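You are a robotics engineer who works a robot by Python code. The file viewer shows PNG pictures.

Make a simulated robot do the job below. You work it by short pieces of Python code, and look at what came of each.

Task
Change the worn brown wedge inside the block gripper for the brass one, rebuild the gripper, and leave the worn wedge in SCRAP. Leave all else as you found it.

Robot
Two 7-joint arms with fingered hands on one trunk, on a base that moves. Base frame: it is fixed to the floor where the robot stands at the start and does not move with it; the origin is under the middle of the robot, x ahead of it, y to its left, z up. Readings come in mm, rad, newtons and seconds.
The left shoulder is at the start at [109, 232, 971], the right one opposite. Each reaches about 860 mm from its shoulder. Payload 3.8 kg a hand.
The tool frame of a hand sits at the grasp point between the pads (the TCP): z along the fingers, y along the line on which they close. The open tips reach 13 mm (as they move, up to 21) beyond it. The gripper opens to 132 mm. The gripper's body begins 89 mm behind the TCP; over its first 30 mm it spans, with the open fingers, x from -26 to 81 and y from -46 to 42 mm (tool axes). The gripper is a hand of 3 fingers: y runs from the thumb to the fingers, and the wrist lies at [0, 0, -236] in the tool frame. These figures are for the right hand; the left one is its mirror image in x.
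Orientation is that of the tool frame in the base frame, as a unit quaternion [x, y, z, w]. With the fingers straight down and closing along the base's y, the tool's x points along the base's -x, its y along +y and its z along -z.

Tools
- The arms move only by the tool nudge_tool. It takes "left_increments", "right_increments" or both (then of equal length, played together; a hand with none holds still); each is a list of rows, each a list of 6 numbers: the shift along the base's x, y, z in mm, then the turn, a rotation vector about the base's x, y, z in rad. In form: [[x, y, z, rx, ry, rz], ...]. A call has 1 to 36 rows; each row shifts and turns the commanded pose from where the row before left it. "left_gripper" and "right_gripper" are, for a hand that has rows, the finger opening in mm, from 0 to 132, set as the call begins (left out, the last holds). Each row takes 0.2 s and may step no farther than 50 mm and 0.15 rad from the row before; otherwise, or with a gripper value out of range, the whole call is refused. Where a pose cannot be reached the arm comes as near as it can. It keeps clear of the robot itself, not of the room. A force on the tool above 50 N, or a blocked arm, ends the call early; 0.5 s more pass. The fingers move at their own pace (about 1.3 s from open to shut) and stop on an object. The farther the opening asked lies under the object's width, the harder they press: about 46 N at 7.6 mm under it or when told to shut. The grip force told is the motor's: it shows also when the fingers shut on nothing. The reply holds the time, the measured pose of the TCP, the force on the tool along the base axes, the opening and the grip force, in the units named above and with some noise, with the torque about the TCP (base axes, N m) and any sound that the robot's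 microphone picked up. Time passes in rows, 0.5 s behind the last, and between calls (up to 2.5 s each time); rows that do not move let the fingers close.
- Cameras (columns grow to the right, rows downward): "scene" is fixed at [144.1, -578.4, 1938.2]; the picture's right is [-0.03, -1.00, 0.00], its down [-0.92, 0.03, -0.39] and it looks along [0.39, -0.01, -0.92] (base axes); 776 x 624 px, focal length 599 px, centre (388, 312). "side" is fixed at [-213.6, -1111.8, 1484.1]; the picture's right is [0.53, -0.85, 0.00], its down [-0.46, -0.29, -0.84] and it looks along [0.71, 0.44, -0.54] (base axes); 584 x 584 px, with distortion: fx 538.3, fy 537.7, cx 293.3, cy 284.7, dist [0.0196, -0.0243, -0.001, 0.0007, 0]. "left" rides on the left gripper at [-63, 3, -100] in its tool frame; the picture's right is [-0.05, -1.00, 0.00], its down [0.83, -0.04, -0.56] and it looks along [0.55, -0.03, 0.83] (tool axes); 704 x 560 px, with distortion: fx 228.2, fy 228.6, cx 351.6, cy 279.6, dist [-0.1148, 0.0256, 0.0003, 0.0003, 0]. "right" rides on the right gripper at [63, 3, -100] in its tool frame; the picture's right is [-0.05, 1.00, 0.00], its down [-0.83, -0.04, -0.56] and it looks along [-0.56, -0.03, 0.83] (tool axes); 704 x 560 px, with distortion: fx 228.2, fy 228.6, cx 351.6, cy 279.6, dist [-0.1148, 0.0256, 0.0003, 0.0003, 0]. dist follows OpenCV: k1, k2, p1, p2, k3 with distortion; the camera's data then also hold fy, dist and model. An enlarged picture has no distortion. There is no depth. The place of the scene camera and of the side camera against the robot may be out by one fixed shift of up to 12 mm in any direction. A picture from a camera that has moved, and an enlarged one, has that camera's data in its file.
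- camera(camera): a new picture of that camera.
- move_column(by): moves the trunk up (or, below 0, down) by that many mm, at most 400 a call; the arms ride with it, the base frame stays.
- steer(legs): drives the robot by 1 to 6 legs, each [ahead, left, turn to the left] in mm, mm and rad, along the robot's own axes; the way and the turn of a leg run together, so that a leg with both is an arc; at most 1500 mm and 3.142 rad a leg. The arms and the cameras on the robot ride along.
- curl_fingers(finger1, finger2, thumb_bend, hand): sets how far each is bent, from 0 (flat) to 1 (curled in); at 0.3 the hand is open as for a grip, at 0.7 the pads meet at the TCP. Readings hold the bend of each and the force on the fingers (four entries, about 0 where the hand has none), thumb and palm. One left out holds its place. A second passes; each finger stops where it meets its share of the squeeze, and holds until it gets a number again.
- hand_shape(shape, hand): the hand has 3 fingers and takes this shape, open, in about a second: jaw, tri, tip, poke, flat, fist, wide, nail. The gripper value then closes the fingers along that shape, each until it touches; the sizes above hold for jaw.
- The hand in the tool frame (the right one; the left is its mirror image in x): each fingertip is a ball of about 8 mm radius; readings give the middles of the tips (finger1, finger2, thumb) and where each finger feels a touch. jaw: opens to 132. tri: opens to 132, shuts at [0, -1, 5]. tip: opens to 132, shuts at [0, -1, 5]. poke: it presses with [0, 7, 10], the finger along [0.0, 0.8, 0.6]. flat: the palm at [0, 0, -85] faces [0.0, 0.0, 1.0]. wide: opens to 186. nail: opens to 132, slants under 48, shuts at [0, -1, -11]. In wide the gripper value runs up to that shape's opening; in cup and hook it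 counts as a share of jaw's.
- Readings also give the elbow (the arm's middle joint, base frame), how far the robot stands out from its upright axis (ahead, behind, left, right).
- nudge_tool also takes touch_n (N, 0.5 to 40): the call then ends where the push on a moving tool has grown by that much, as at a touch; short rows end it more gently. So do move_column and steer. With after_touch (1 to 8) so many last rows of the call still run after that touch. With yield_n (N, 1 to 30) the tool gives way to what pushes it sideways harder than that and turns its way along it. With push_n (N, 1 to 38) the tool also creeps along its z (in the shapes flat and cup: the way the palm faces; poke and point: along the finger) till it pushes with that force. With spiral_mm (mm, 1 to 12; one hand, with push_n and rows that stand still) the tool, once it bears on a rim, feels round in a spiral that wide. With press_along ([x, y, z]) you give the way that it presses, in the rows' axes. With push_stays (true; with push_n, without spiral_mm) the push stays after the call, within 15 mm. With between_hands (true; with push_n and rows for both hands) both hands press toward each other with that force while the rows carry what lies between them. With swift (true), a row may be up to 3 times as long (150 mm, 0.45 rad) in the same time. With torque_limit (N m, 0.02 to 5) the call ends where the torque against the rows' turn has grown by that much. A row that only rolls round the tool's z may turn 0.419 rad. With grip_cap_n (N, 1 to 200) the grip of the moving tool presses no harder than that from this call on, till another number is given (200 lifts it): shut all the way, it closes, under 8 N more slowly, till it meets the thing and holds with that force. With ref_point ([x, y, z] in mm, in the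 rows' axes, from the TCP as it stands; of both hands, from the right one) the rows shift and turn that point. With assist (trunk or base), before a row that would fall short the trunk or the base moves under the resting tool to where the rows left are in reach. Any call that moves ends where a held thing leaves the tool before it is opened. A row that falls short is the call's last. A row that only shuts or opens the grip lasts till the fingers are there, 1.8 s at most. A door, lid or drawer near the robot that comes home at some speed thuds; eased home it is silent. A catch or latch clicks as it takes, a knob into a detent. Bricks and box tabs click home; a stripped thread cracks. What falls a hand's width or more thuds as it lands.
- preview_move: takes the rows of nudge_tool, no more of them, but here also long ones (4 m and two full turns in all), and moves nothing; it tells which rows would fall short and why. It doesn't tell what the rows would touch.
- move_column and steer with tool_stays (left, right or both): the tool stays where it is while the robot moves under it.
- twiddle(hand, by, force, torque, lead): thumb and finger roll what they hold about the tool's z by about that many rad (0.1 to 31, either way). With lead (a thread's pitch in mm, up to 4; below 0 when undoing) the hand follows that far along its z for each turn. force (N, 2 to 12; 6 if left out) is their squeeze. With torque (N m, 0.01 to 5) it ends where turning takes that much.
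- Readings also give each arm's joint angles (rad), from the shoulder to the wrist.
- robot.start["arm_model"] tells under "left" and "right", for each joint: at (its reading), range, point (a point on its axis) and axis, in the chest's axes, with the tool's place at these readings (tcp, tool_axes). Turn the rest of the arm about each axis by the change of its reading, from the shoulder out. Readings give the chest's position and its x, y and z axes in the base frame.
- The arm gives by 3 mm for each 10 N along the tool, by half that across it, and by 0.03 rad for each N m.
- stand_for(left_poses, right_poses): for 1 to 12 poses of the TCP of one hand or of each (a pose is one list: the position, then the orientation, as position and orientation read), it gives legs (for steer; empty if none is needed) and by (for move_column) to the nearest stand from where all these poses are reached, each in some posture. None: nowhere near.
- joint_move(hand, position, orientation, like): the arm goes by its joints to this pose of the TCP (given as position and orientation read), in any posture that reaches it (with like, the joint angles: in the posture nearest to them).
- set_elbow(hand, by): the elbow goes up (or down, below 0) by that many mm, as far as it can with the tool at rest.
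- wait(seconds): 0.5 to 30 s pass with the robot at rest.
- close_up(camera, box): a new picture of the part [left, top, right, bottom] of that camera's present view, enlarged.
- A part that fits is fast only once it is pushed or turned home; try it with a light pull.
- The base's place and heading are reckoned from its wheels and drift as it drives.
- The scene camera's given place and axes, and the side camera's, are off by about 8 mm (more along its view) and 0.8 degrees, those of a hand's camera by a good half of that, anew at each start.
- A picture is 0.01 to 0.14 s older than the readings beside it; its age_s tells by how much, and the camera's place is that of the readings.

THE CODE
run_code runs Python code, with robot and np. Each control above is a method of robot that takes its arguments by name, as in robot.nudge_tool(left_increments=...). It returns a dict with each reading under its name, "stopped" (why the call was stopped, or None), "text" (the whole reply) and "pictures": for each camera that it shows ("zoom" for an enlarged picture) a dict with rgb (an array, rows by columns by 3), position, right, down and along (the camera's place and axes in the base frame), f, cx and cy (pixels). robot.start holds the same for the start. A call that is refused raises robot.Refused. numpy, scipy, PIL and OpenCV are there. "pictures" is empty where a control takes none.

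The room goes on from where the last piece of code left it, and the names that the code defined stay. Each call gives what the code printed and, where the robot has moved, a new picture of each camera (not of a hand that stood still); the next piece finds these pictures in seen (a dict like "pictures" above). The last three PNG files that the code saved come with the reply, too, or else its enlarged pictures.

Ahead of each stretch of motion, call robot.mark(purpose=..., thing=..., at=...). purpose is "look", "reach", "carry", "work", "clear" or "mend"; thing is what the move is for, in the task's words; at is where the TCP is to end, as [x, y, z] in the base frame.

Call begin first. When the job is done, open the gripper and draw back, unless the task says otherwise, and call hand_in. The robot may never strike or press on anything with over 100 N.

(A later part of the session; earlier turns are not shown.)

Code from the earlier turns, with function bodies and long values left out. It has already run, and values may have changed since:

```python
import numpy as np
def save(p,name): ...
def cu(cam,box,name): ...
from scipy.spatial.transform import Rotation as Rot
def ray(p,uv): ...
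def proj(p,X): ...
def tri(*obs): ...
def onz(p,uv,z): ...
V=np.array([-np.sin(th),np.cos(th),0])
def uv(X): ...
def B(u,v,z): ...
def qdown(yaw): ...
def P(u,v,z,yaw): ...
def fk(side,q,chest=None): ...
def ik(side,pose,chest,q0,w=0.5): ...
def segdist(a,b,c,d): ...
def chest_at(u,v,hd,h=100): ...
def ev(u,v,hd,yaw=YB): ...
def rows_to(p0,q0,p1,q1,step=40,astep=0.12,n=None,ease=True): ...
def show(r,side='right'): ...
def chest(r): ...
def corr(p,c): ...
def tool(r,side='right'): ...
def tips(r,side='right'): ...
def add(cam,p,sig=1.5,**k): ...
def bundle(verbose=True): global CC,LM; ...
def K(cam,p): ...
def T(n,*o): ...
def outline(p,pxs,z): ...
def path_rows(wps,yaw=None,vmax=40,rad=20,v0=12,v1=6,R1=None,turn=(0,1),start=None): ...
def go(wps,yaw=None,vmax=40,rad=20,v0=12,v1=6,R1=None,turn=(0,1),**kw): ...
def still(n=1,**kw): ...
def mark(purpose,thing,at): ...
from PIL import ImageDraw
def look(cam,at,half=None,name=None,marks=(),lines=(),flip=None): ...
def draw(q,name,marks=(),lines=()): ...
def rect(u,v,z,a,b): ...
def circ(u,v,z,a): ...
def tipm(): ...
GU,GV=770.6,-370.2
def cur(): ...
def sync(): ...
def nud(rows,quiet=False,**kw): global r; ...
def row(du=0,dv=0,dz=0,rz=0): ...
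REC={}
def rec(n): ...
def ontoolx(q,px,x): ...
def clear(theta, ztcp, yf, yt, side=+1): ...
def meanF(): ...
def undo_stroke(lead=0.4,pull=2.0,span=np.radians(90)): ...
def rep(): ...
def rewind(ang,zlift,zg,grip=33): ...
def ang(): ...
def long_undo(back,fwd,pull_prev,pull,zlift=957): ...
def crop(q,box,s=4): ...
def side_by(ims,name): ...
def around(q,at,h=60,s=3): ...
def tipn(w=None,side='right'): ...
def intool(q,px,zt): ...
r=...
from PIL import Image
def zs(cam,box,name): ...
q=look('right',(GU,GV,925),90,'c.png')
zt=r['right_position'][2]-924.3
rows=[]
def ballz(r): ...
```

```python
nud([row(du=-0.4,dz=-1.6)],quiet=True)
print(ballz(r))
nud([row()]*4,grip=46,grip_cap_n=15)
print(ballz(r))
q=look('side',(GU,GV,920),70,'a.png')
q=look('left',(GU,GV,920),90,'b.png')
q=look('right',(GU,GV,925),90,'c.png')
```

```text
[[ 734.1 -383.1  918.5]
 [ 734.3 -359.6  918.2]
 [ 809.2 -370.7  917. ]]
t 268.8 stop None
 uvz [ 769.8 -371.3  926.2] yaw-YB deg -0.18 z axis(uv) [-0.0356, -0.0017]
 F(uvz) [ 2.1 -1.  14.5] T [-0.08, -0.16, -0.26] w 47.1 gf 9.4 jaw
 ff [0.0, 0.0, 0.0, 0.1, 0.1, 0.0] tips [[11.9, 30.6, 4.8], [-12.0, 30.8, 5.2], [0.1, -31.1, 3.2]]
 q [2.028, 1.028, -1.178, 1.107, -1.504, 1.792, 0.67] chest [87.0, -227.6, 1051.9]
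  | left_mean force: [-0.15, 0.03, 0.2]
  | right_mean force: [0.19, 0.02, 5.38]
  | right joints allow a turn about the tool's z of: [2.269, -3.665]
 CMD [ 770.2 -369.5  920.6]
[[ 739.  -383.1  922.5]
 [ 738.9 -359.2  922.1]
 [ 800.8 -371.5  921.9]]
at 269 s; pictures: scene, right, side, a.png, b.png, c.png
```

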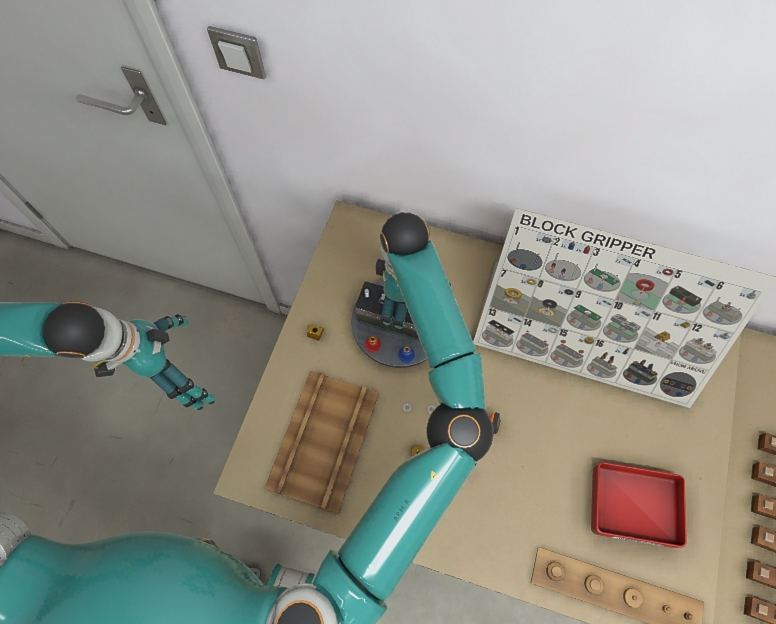

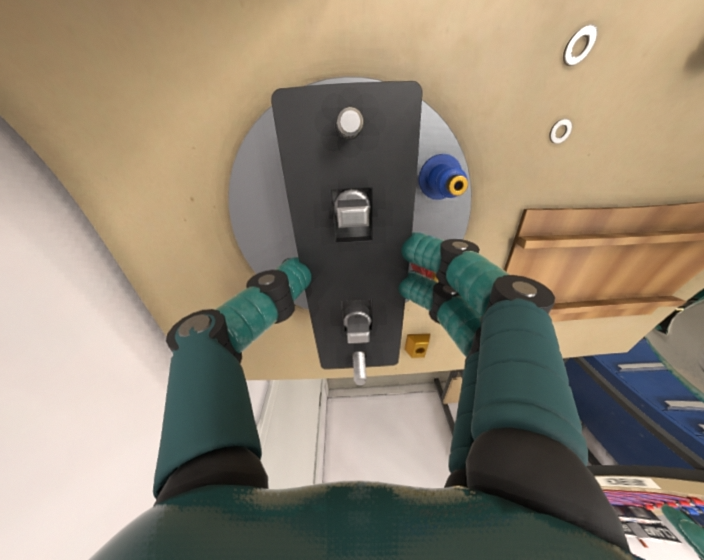

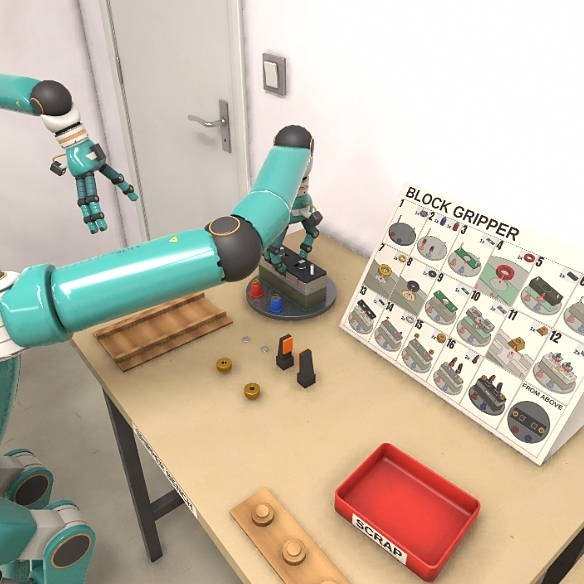

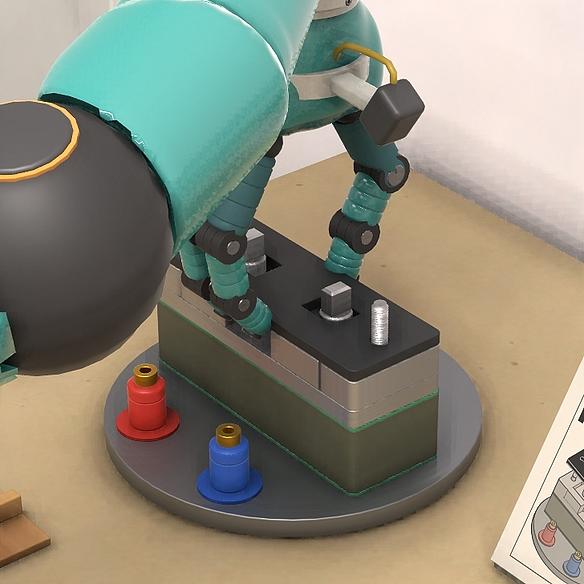

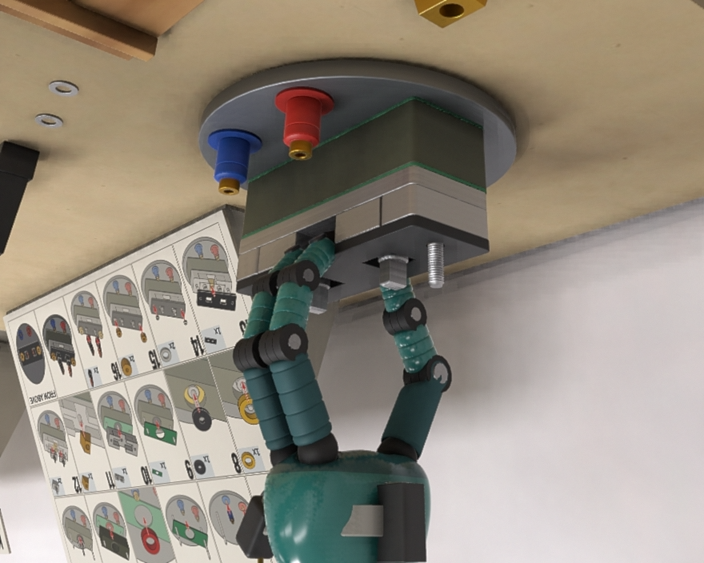

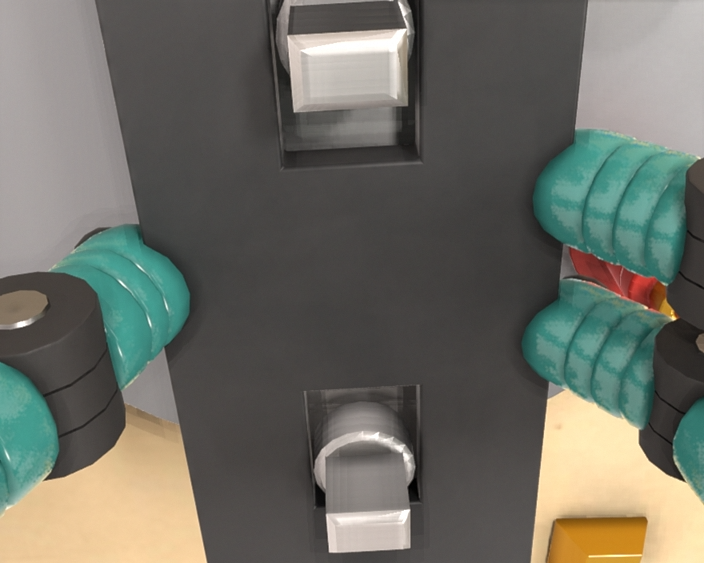

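```python
print(r['text'])
c=robot.camera(camera='right'); print(c['text'][:1500])
q=look('side',(738,-378,920),28,'a.png')
q=look('left',(740,-365,920),35,'b.png')
```

```text
time_s: 268.8
left_position: [483.1, -248.2, 998.9]
left_orientation: [0.797, -0.573, 0.156, 0.111]
left_wrist_force: [0.3, 0.5, 0.7]
left_mean force: [-0.15, 0.03, 0.2]
left_wrist_torque: [-0.01, 0.02, 0.0]
left_gripper_width: 131.8
left_gripper_force: 0.0
left_shape: jaw
left_bend: [0.3, 0.3, 0.3]
left_finger forces: [0.0, 0.1, 0.1, 0.0, 0.1, 0.0]
left_fingertips: [[-11.6, 73.6, 4.7], [12.1, 74.2, 4.8], [-0.5, -75.5, 4.2]]
left_joint angles: [2.382, 1.283, -1.347, 2.152, -1.236, 1.255, 1.974]
left_elbow: [446.6, 133.2, 1191.0]
right_position: [604.9, -603.8, 926.2]
right_orientation: [-0.578, 0.816, 0.014, -0.011]
right_wrist_force: [1.7, -1.6, 14.5]
right_mean force: [0.19, 0.02, 5.38]
right_wrist_torque: [-0.08, -0.16, -0.26]
right_gripper_width: 47.1
right_gripper_force: 9.4
right_shape: jaw
right_bend: [0.56, 0.56, 0.56]
right_finger forces: [0.0, 0.0, 0.0, 0.1, 0.1, 0.0]
right_fingertips: [[11.9, 30.6, 4.8], [-12.0, 30.8, 5.2], [0.1, -31.1, 3.2]]
right_joint angles: [2.028, 1.028, -1.178, 1.107, -1.504, 1.792, 0.67]
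right_elbow: [329.9, -669.6, 1103.5]
right joints allow a turn about the tool's z of: [2.269, -3.665]
trunk travel left (down, up): [-353.0, 128.0]
robot x, y, heading: [43.8, -216.1, -0.218]
stands out: [705.0, 280.0, 492.0, 450.0]
chest position: [87.0, -227.6, 1051.9]
chest axes: [[0.856, -0.19, -0.4808], [0.2165, 0.9763, -0.0003], [0.4695, -0.1039, 0.8768]]
stops so far: 1
taken
at 269 s; pictures: a.png, b.png
```

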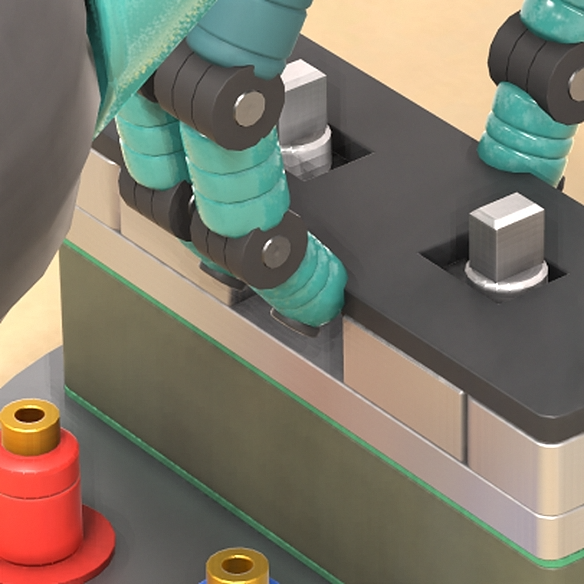

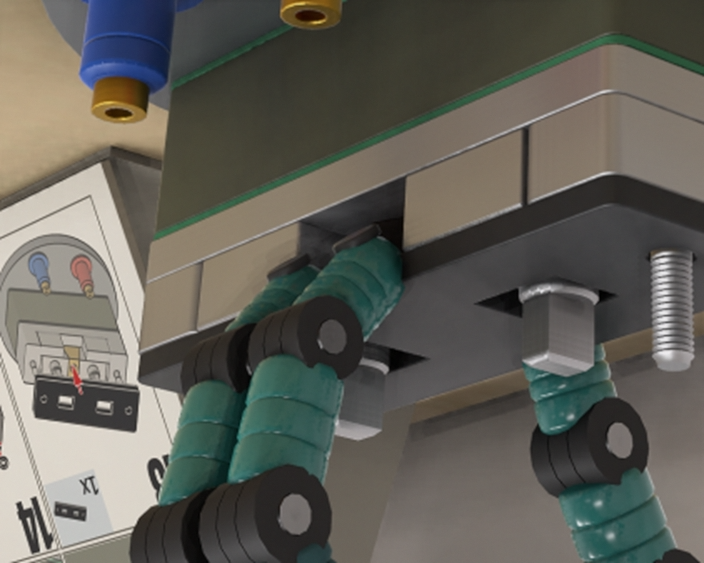

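```python
for i in range(3):
    w=robot.wait(seconds=0.5)
    print(w['time_s'], np.round(uv(np.array(w['right_position'])),1), w['right_wrist_force'], w.get('right_mean force'), w['right_gripper_width'], w['right_gripper_force'], w['right_finger forces'], w['right_fingertips'], w['stopped'])
print(w['text'][-700:])
r=w
for k in ['fR_grasp','fR_lift','fL_grasp','nR_put']:
    if k in REC:
        x=REC[k]; x=x if 'right_finger forces' in x else x.get('r',x)
        try: print(k, x['right_finger forces'], x['right_gripper_force'], x['right_gripper_width'], x['right_fingertips'], x['right_wrist_force'])
        except Exception as e: print(k, type(REC[k]), list(REC[k])[:5] if hasattr(REC[k],'keys') else len(REC[k]))
q=look('side',(738,-378,920),28,'a.png')
q=look('right',(GU,GV,925),90,'c.png')
```

```text
269.6 [ 769.4 -371.1  926.3] [0.2, 0.2, 3.0] [0.13, -0.18, 10.48] 47.7 13.2 [2.7, 2.7, 0.1, 0.0, 6.0, 0.0] [[11.9, 32.5, 5.1], [-12.9, 31.8, 5.1], [0.1, -31.1, 3.2]] None
270.1 [ 769.3 -371.   926.7] [0.4, 0.1, 9.0] [0.52, -0.45, 10.94] 47.1 9.5 [2.8, 2.8, 0.0, 0.1, 6.8, 0.1] [[11.9, 32.5, 5.1], [-12.9, 31.8, 5.1], [-0.7, -30.2, 3.7]] None
270.6 [ 769.2 -370.   926.1] [0.9, 0.1, 2.6] [-0.19, -0.44, 10.87] 46.9 9.3 [2.0, 2.0, 0.0, 0.1, 4.7, 0.0] [[11.9, 32.5, 5.1], [-12.9, 31.8, 5.1], [-0.3, -32.0, 4.2]] None
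 -0.03, 0.02]
right_gripper_width: 46.9
right_gripper_force: 9.3
right_shape: jaw
right_bend: [0.56, 0.56, 0.56]
right_finger forces: [2.0, 2.0, 0.0, 0.1, 4.7, 0.0]
right_fingertips: [[11.9, 32.5, 5.1], [-12.9, 31.8, 5.1], [-0.3, -32.0, 4.2]]
right_touch: [[11.9, 27.3, 5.3], [-10.7, 28.4, 5.2], [0.4, -27.9, 3.7]]
right_joint angles: [2.026, 1.03, -1.178, 1.112, -1.504, 1.792, 0.674]
right_elbow: [327.7, -675.4, 1100.1]
trunk travel left (down, up): [-353.0, 128.0]
robot x, y, heading: [43.8, -216.1, -0.218]
stands out: [704.0, 280.0, 492.0, 450.0]
chest position: [87.8, -226.0, 1052.4]
chest axes: [[0.856, -0.19, -0.4808], [0.2165, 0.9763, -0.0002], [0.4695, -0.1039, 0.8768]]
stops so far: 1
fR_grasp [1.3, 1.4, 0.0, 0.0, 1.3, 0.0] 4.0 19.4 [[12.3, 17.7, 5.4], [-11.8, 17.7, 6.1], [0.2, -19.8, 4.2]] [-2.0, -0.4, 0.4]
fR_lift [9.3, 9.5, 0.0, 0.0, 18.9, 0.1] 19.5 20.0 [[12.9, 16.7, 4.9], [-12.3, 17.5, 5.5], [-0.2, -17.6, 3.4]] [0.2, 0.3, -0.7]
fL_grasp [9.3, 9.5, 0.0, 0.0, 18.8, 0.0] 19.9 19.2 [[12.0, 17.8, 4.5], [-12.2, 18.6, 5.0], [-0.2, -16.6, 3.8]] [-0.3, 0.1, -0.3]
nR_put [11.0, 12.2, 0.1, 0.1, 18.5, 0.0] 20.0 18.4 [[12.2, 15.4, 4.1], [-12.3, 12.9, 4.6], [0.3, -18.0, 3.0]] [-0.7, 0.3, 1.1]
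at 271 s; pictures: scene, side, a.png, c.png
```

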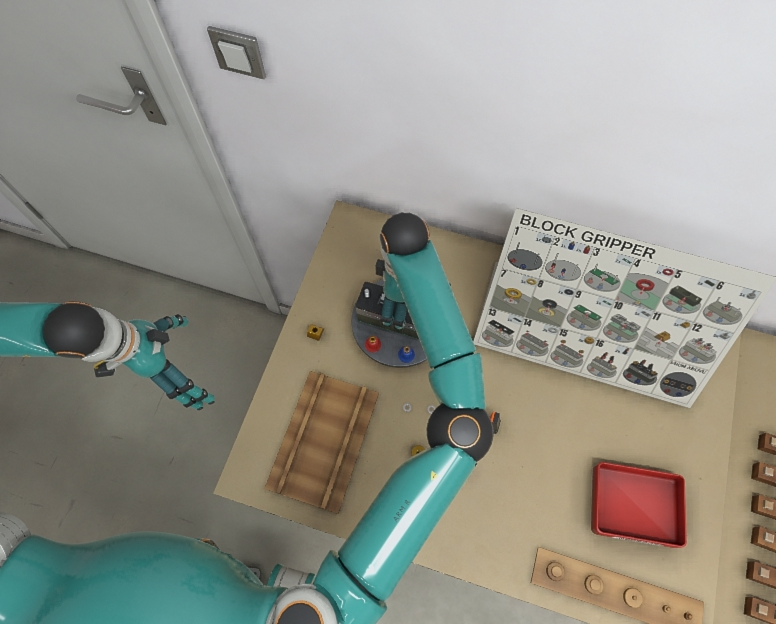

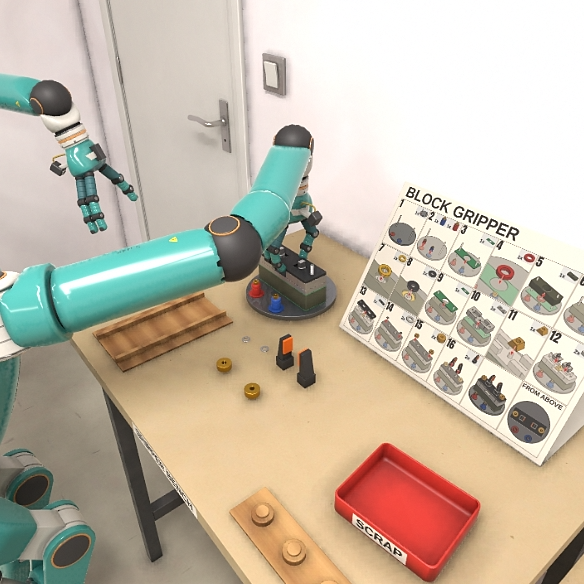

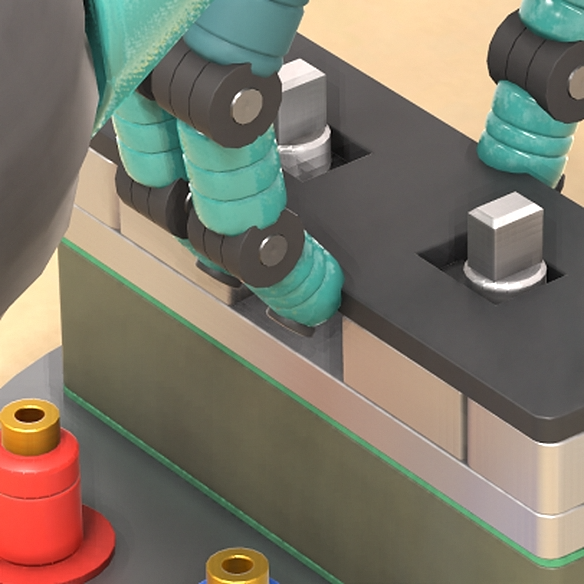

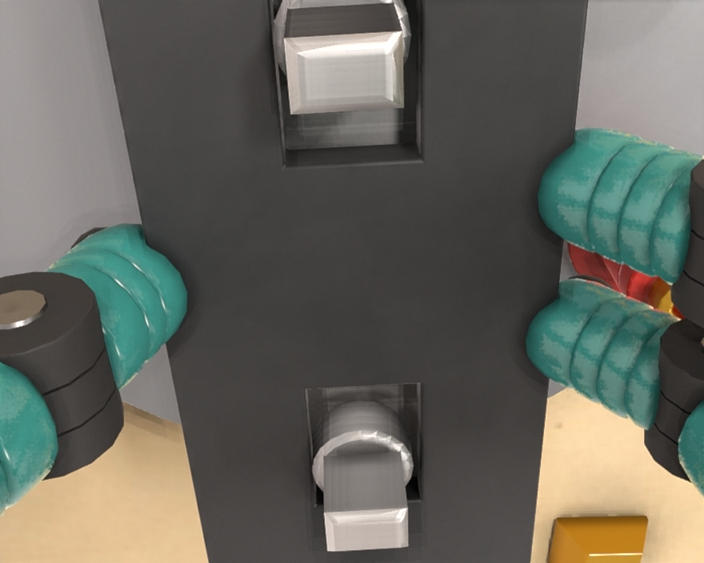

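```python
def balls(r):
    Rm=Rot.from_quat(r['right_orientation']); P=np.array(r['right_position'])
    return [P+Rm.apply(t) for t in r['right_fingertips']]
def ov(q,name,segs=(),spheres=(),sc=1,flip=False):
    im=Image.fromarray(q['rgb']).convert('RGB')
    if sc!=1: im=im.resize((int(im.width*sc),int(im.height*sc)),Image.LANCZOS)
    d=ImageDraw.Draw(im)
    for a,b,c in segs:
        pa=np.array(proj(q,B(*a)))*sc; pb=np.array(proj(q,B(*b)))*sc
        d.line([tuple(pa),tuple(pb)],fill=c,width=1)
    for X,rad,c in spheres:
        p=np.array(proj(q,X))*sc; dist=np.dot(X-np.array(q['position']),np.array(q['along'])); rp=q['f']*rad/dist*sc
        d.ellipse([p[0]-rp,p[1]-rp,p[0]+rp,p[1]+rp],outline=c); d.line([p[0]-3,p[1],p[0]+3,p[1]],fill=c); d.line([p[0],p[1]-3,p[0],p[1]+3],fill=c)
    if flip: im=im.rotate(180)
    im.save(name)
segs=[((GU-28,GV-75,924.3),(GU-28,GV+75,924.3),'red'),((GU-28,GV-75,919.3),(GU-28,GV+75,919.3),'red'),((GU+28,GV-75,924.3),(GU+28,GV+75,924.3),'red'),((GU-28,GV-17.5,907.3),(GU-28,GV+17.5,907.3),'yellow'),((GU-28,GV-17.5,907.3),(GU-28,GV-17.5,919.3),'yellow'),((GU-28,GV+17.5,907.3),(GU-28,GV+17.5,919.3),'yellow')]
sp=[(X,8,'magenta') for X in balls(r)]
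qs=look('side',(755,-375,920),28,'a.png'); ov(qs,'a.png',segs,sp,1.5)
ql=look('left',(750,-365,920),35,'b.png'); ov(ql,'b.png',segs,sp,1.3,True)
qr=look('right',(GU,GV,925),90,'c.png'); ov(qr,'c.png',segs,sp,1.3)
print(ballz(r))
```

```text
[[ 736.5 -381.9  922.2]
 [ 737.2 -357.1  922.1]
 [ 801.  -369.8  920.8]]
at 271 s; pictures: a.png, b.png, c.png
```

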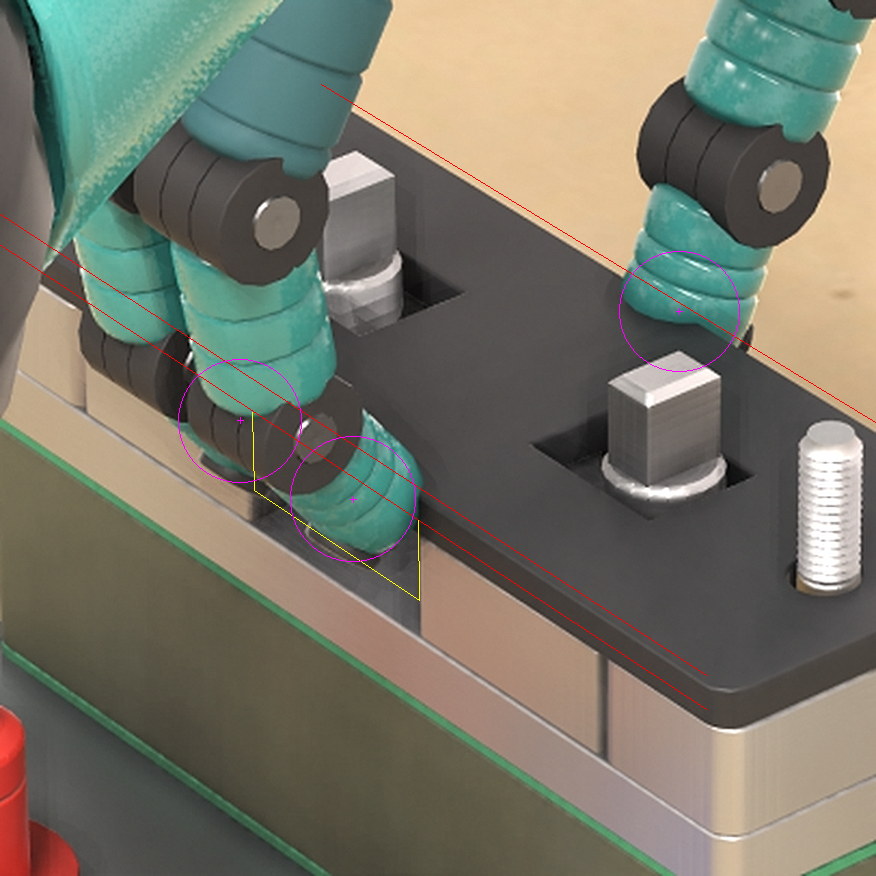

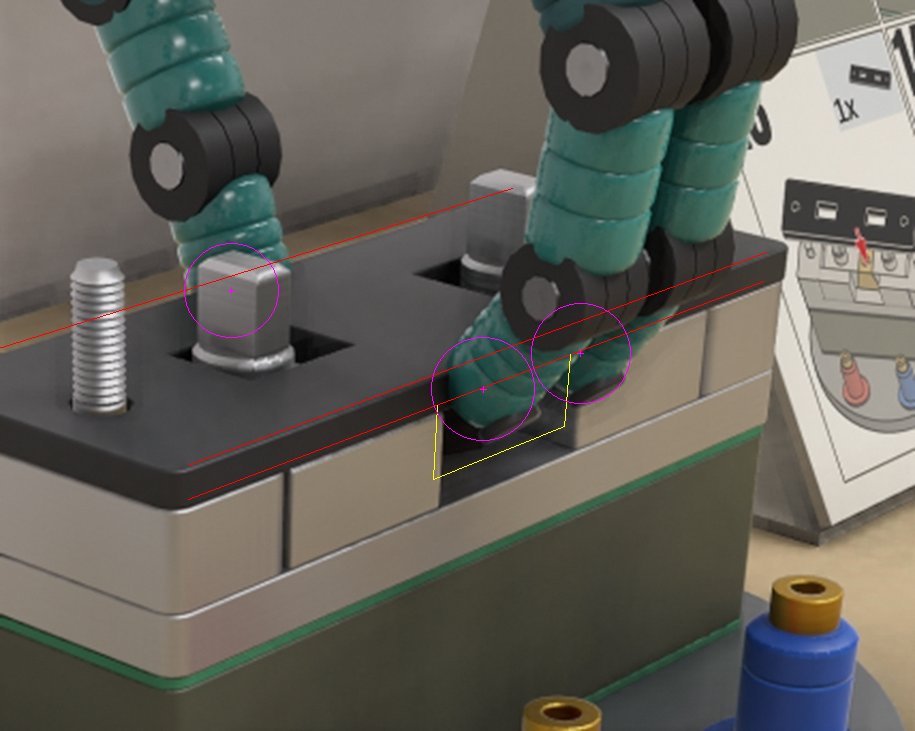

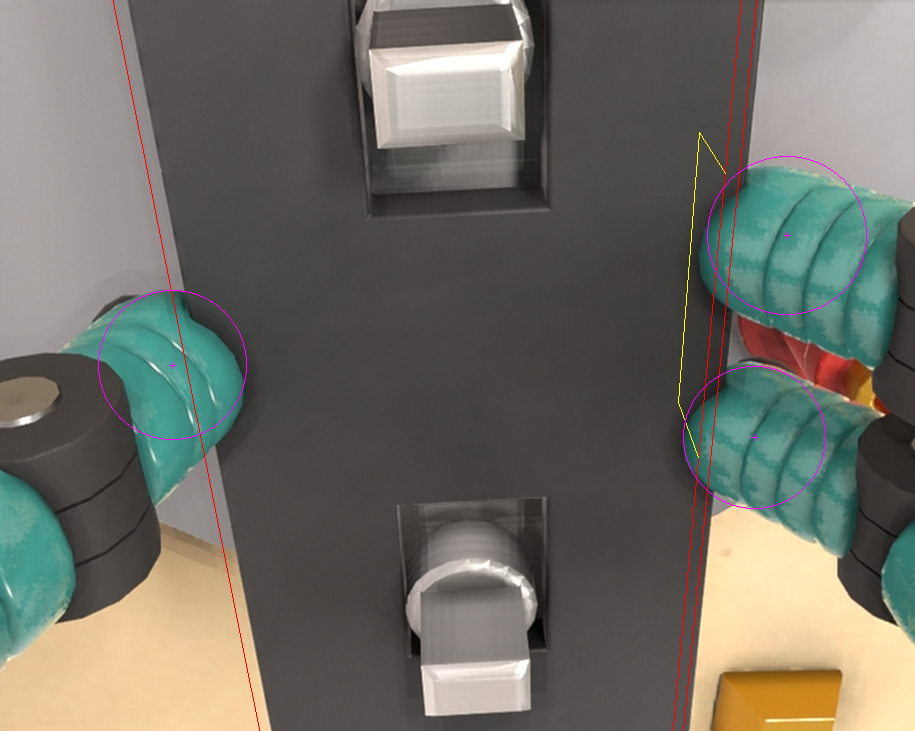

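```python
mark('mend','cover',(770.2,-369.8,916.4))
nud([row()]+[row(dz=-1.4,dv=-0.1)]*3+[row()],grip=62)
print(ballz(r))
segs=[((GU-28,GV-75,923),(GU-28,GV+75,923),'red'),((GU-28,GV-75,917.2),(GU-28,GV+75,917.2),'red'),((GU+28,GV-75,923),(GU+28,GV+75,923),'red')]
def views(z=920):
    sp=[(X,8,'magenta') for X in balls(r)]
    qs=look('side',(760,-372,z),36,'a.png'); ov(qs,'a.png',(),sp,1.3)
    ql=look('left',(760,-365,z),45,'b.png'); ov(ql,'b.png',(),sp,1.2,True)
    qr=look('right',(GU,GV,z+3),110,'c.png')
    return qs,ql,qr
qs,ql,qr=views()
```

```text
t 272.4 stop None
 uvz [ 769.8 -370.7  918.5] yaw-YB deg 0.07 z axis(uv) [-0.0406, -0.0055]
 F(uvz) [-0.1 -0.8  0.1] T [0.0, -0.03, 0.02] w 62.1 gf 0.0 jaw
 ff [0.0, 0.1, 0.0, 0.0, 0.1, 0.0] tips [[12.7, 38.7, 4.7], [-12.0, 39.5, 5.0], [0.2, -40.5, 4.0]]
 q [2.014, 1.028, -1.182, 1.117, -1.506, 1.782, 0.674] chest [88.5, -226.2, 1052.8]
  | right joints allow a turn about the tool's z of: [2.269, -3.665]
 CMD [ 770.2 -369.8  916.4]
[[ 731.  -383.4  915.4]
 [ 730.1 -358.7  915. ]
 [ 810.1 -370.8  912.9]]
at 272 s; pictures: scene, right, side, a.png, b.png, c.png
```

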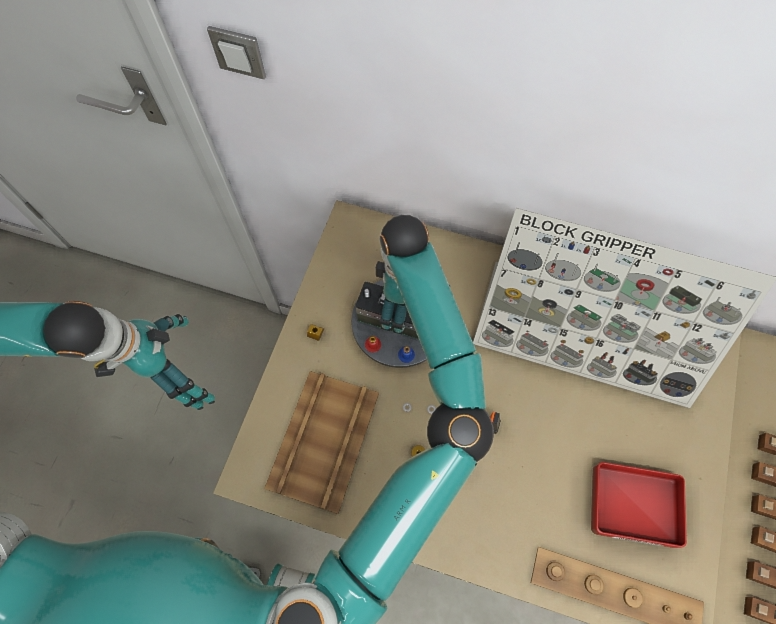

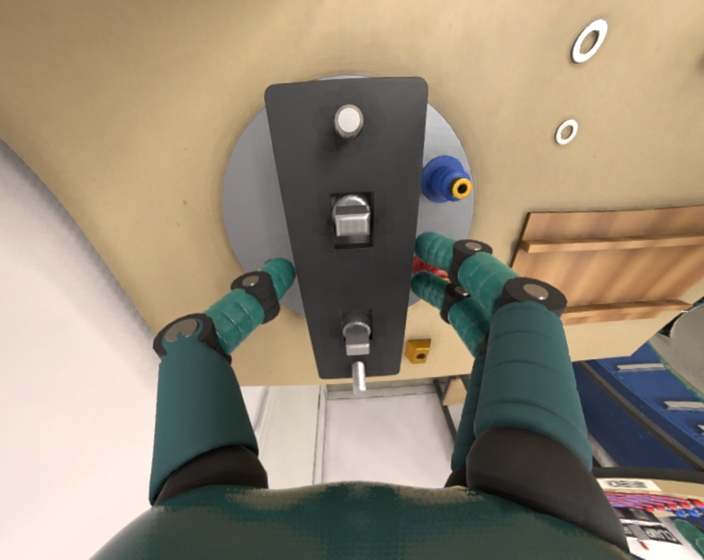

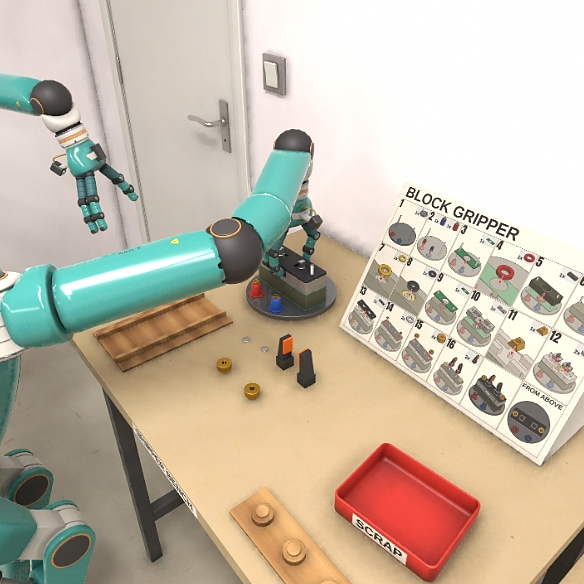

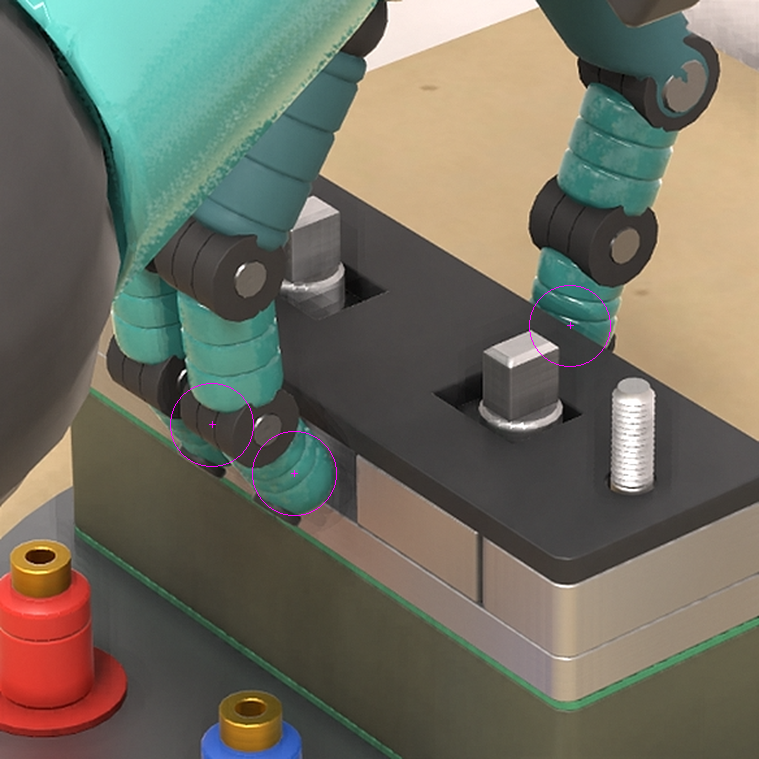

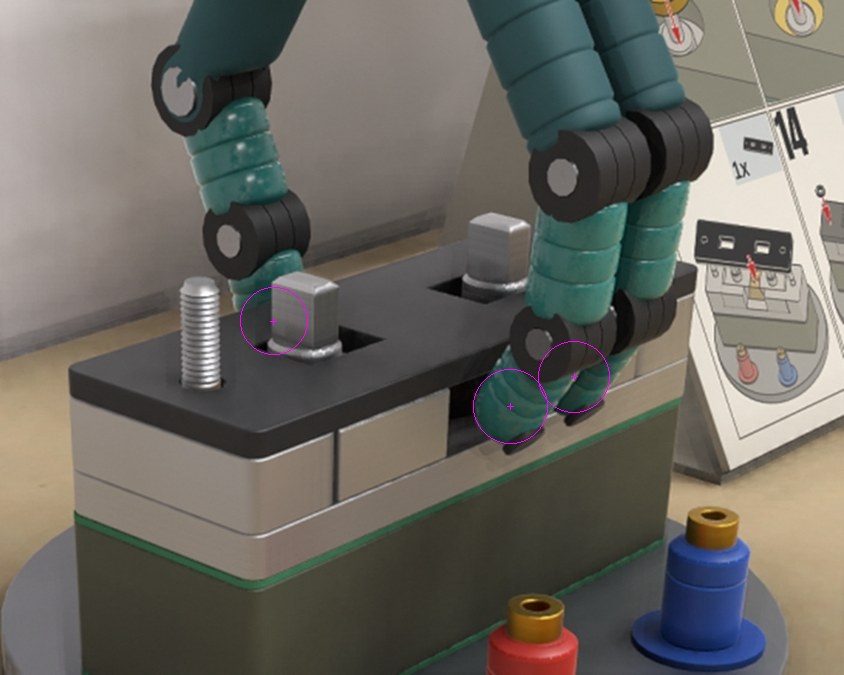

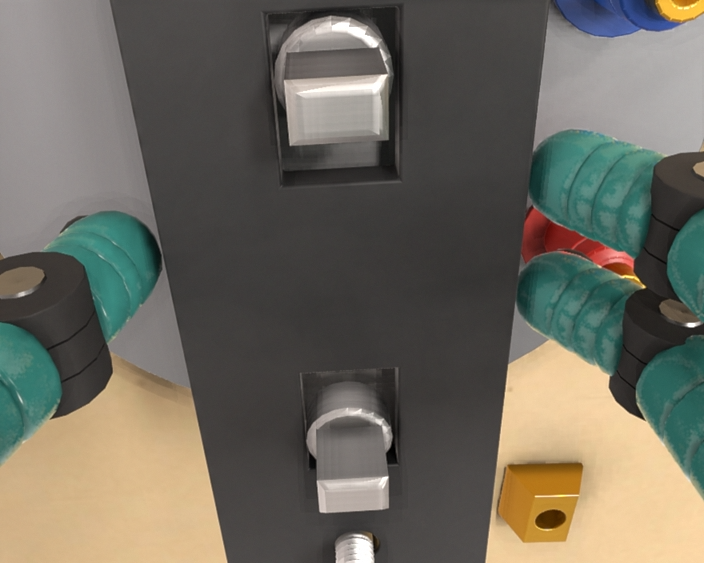

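```python
nud([row(dz=-1.6)],quiet=True); print(ballz(r))
nud([row()]*7,grip=40,grip_cap_n=4)
print(ballz(r), r.get('right_touch'))
qs,ql,qr=views()
```

```text
[[ 731.6 -384.4  911.8]
 [ 730.8 -359.7  911.4]
 [ 810.8 -371.8  909.3]]
t 275.2 stop None
 uvz [ 770.6 -370.8  914.5] yaw-YB deg 0.07 z axis(uv) [-0.0351, -0.0045]
 F(uvz) [ 1.6  1.  -0.3] T [0.0, -0.01, 0.0] w 39.1 gf 0.7 jaw
 ff [0.0, 0.0, 0.0, 0.0, 0.1, 0.0] tips [[12.1, 26.8, 5.4], [-11.8, 27.2, 5.5], [-0.3, -29.1, 3.6]]
 q [2.011, 1.03, -1.182, 1.122, -1.508, 1.775, 0.675] chest [88.7, -226.3, 1052.8]
  | left_mean force: [0.2, 0.04, -0.04]
  | right_mean force: [1.39, 0.3, -0.29]
  | right joints allow a turn about the tool's z of: [2.269, -3.665]
 CMD [ 770.2 -369.8  914.8]
[[ 743.7 -383.   910.1]
 [ 743.2 -359.1  909.9]
 [ 799.6 -370.5  909.9]] None
at 275 s; pictures: scene, right, side, a.png, b.png, c.png
```

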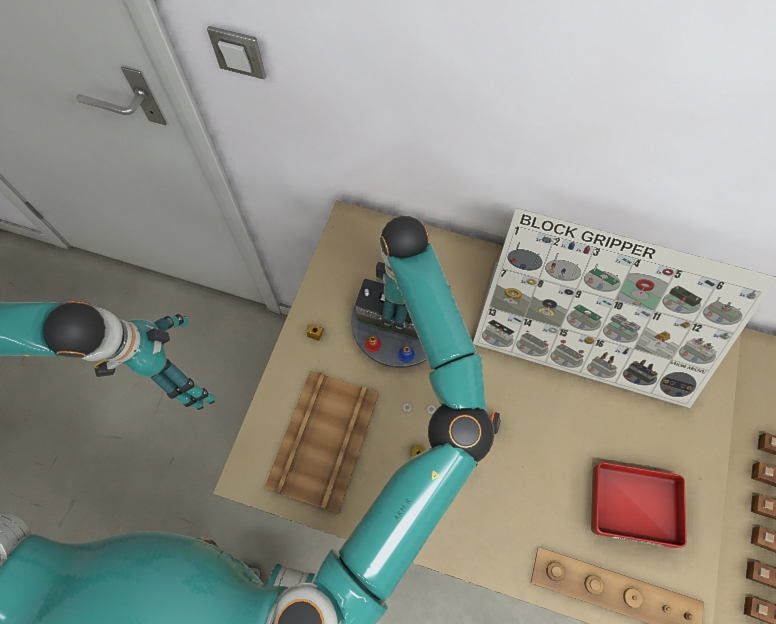

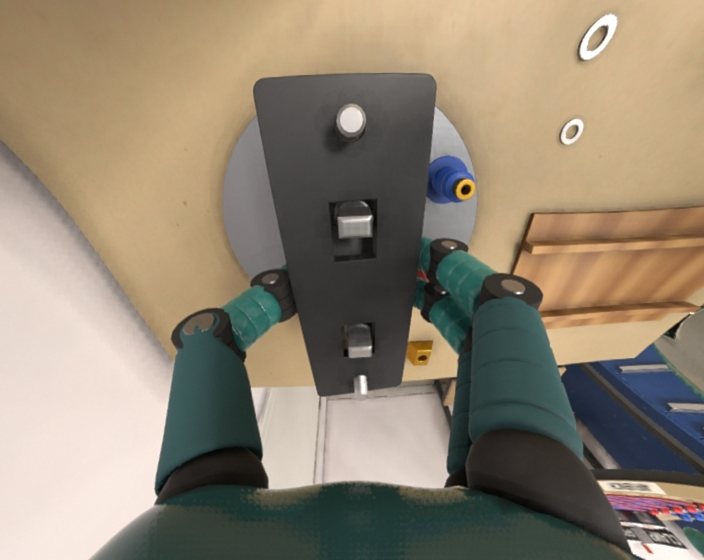

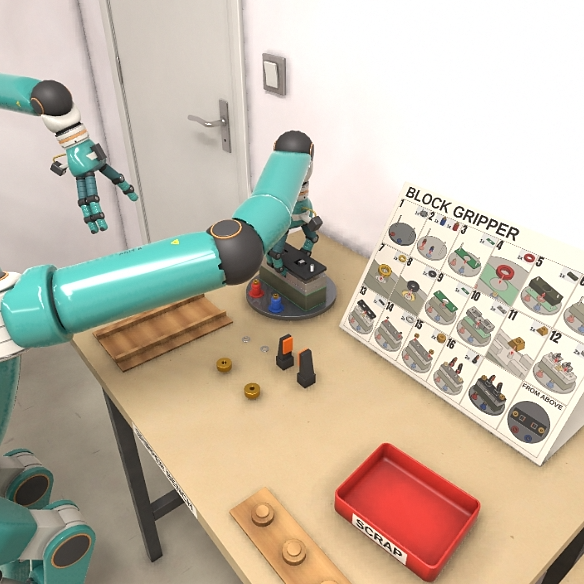

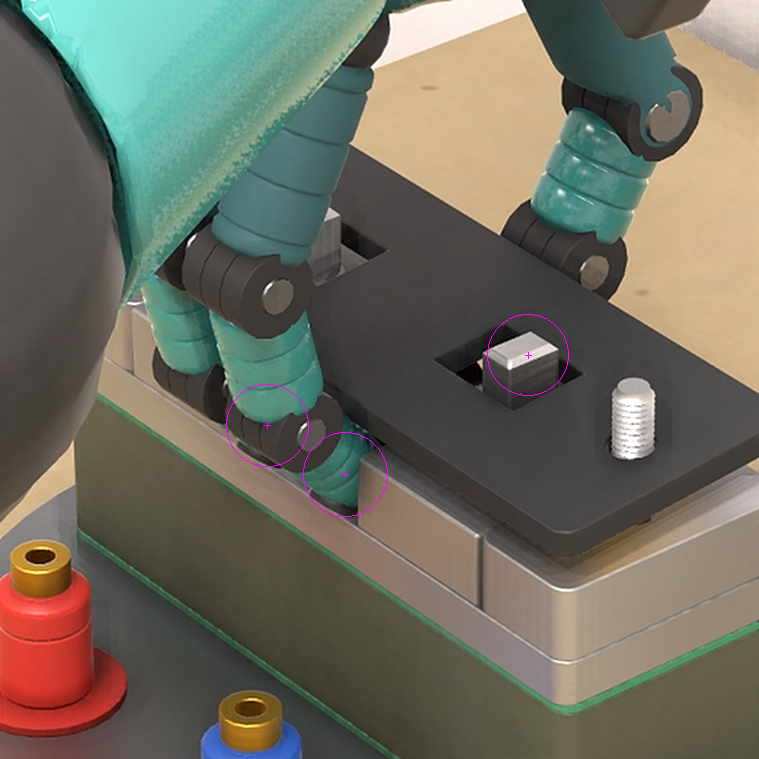

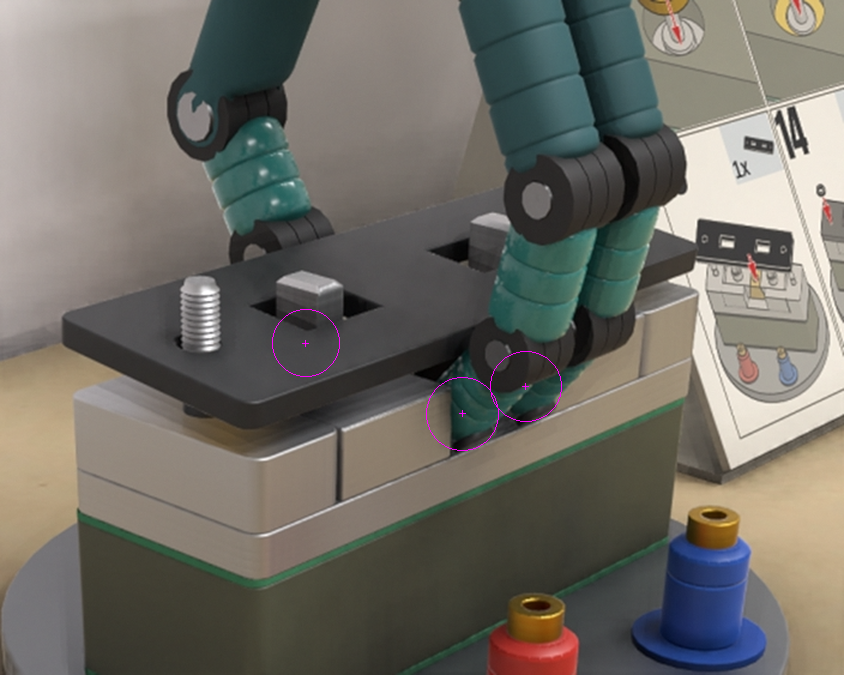

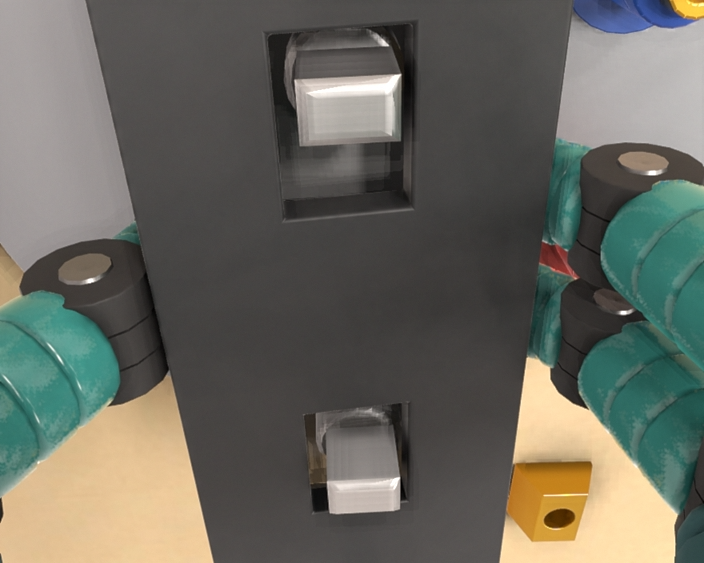

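```python
mark('carry','cover',(769.6,-369.8,942))
rec('cov_cradle')
rows=[]
for i in range(12):
    x=list(row(du=-0.15 if i<4 else 0,dz=1.5 if i<2 else 2.5))
    if i<4: x[3:]=list(np.array(V)*0.011)
    rows.append([float(a) for a in x])
nud(rows)
print(ballz(r), r.get('right_touch'))
qs,ql,qr=views(942)
```

```text
t 277.9 stop None
 uvz [ 770.  -369.7  944.6] yaw-YB deg -0.29 z axis(uv) [-0.0806, -0.0063]
 F(uvz) [-0.1  0.6 -1.2] T [0.01, 0.01, -0.01] w 39.7 gf 1.0 jaw
 ff [0.8, 0.7, 0.0, 0.1, 1.6, 0.0] tips [[12.1, 26.8, 5.4], [-11.8, 27.2, 5.5], [-0.5, -29.8, 5.5]]
 q [2.072, 0.99, -1.183, 1.012, -1.491, 1.864, 0.632] chest [88.6, -226.2, 1052.8]
  | right_touch: [[11.7, 29.1, -5.4], [-10.5, 30.0, -5.5], [0.4, -27.3, -2.4]]
  | right joints allow a turn about the tool's z of: [2.269, -3.491]
 CMD [ 769.6 -369.8  942.8]
[[ 742.8 -381.7  941.5]
 [ 742.5 -357.8  941.2]
 [ 799.3 -369.4  936.7]] [[11.7, 29.1, -5.4], [-10.5, 30.0, -5.5], [0.4, -27.3, -2.4]]
at 278 s; pictures: scene, right, side, a.png, b.png, c.png
```

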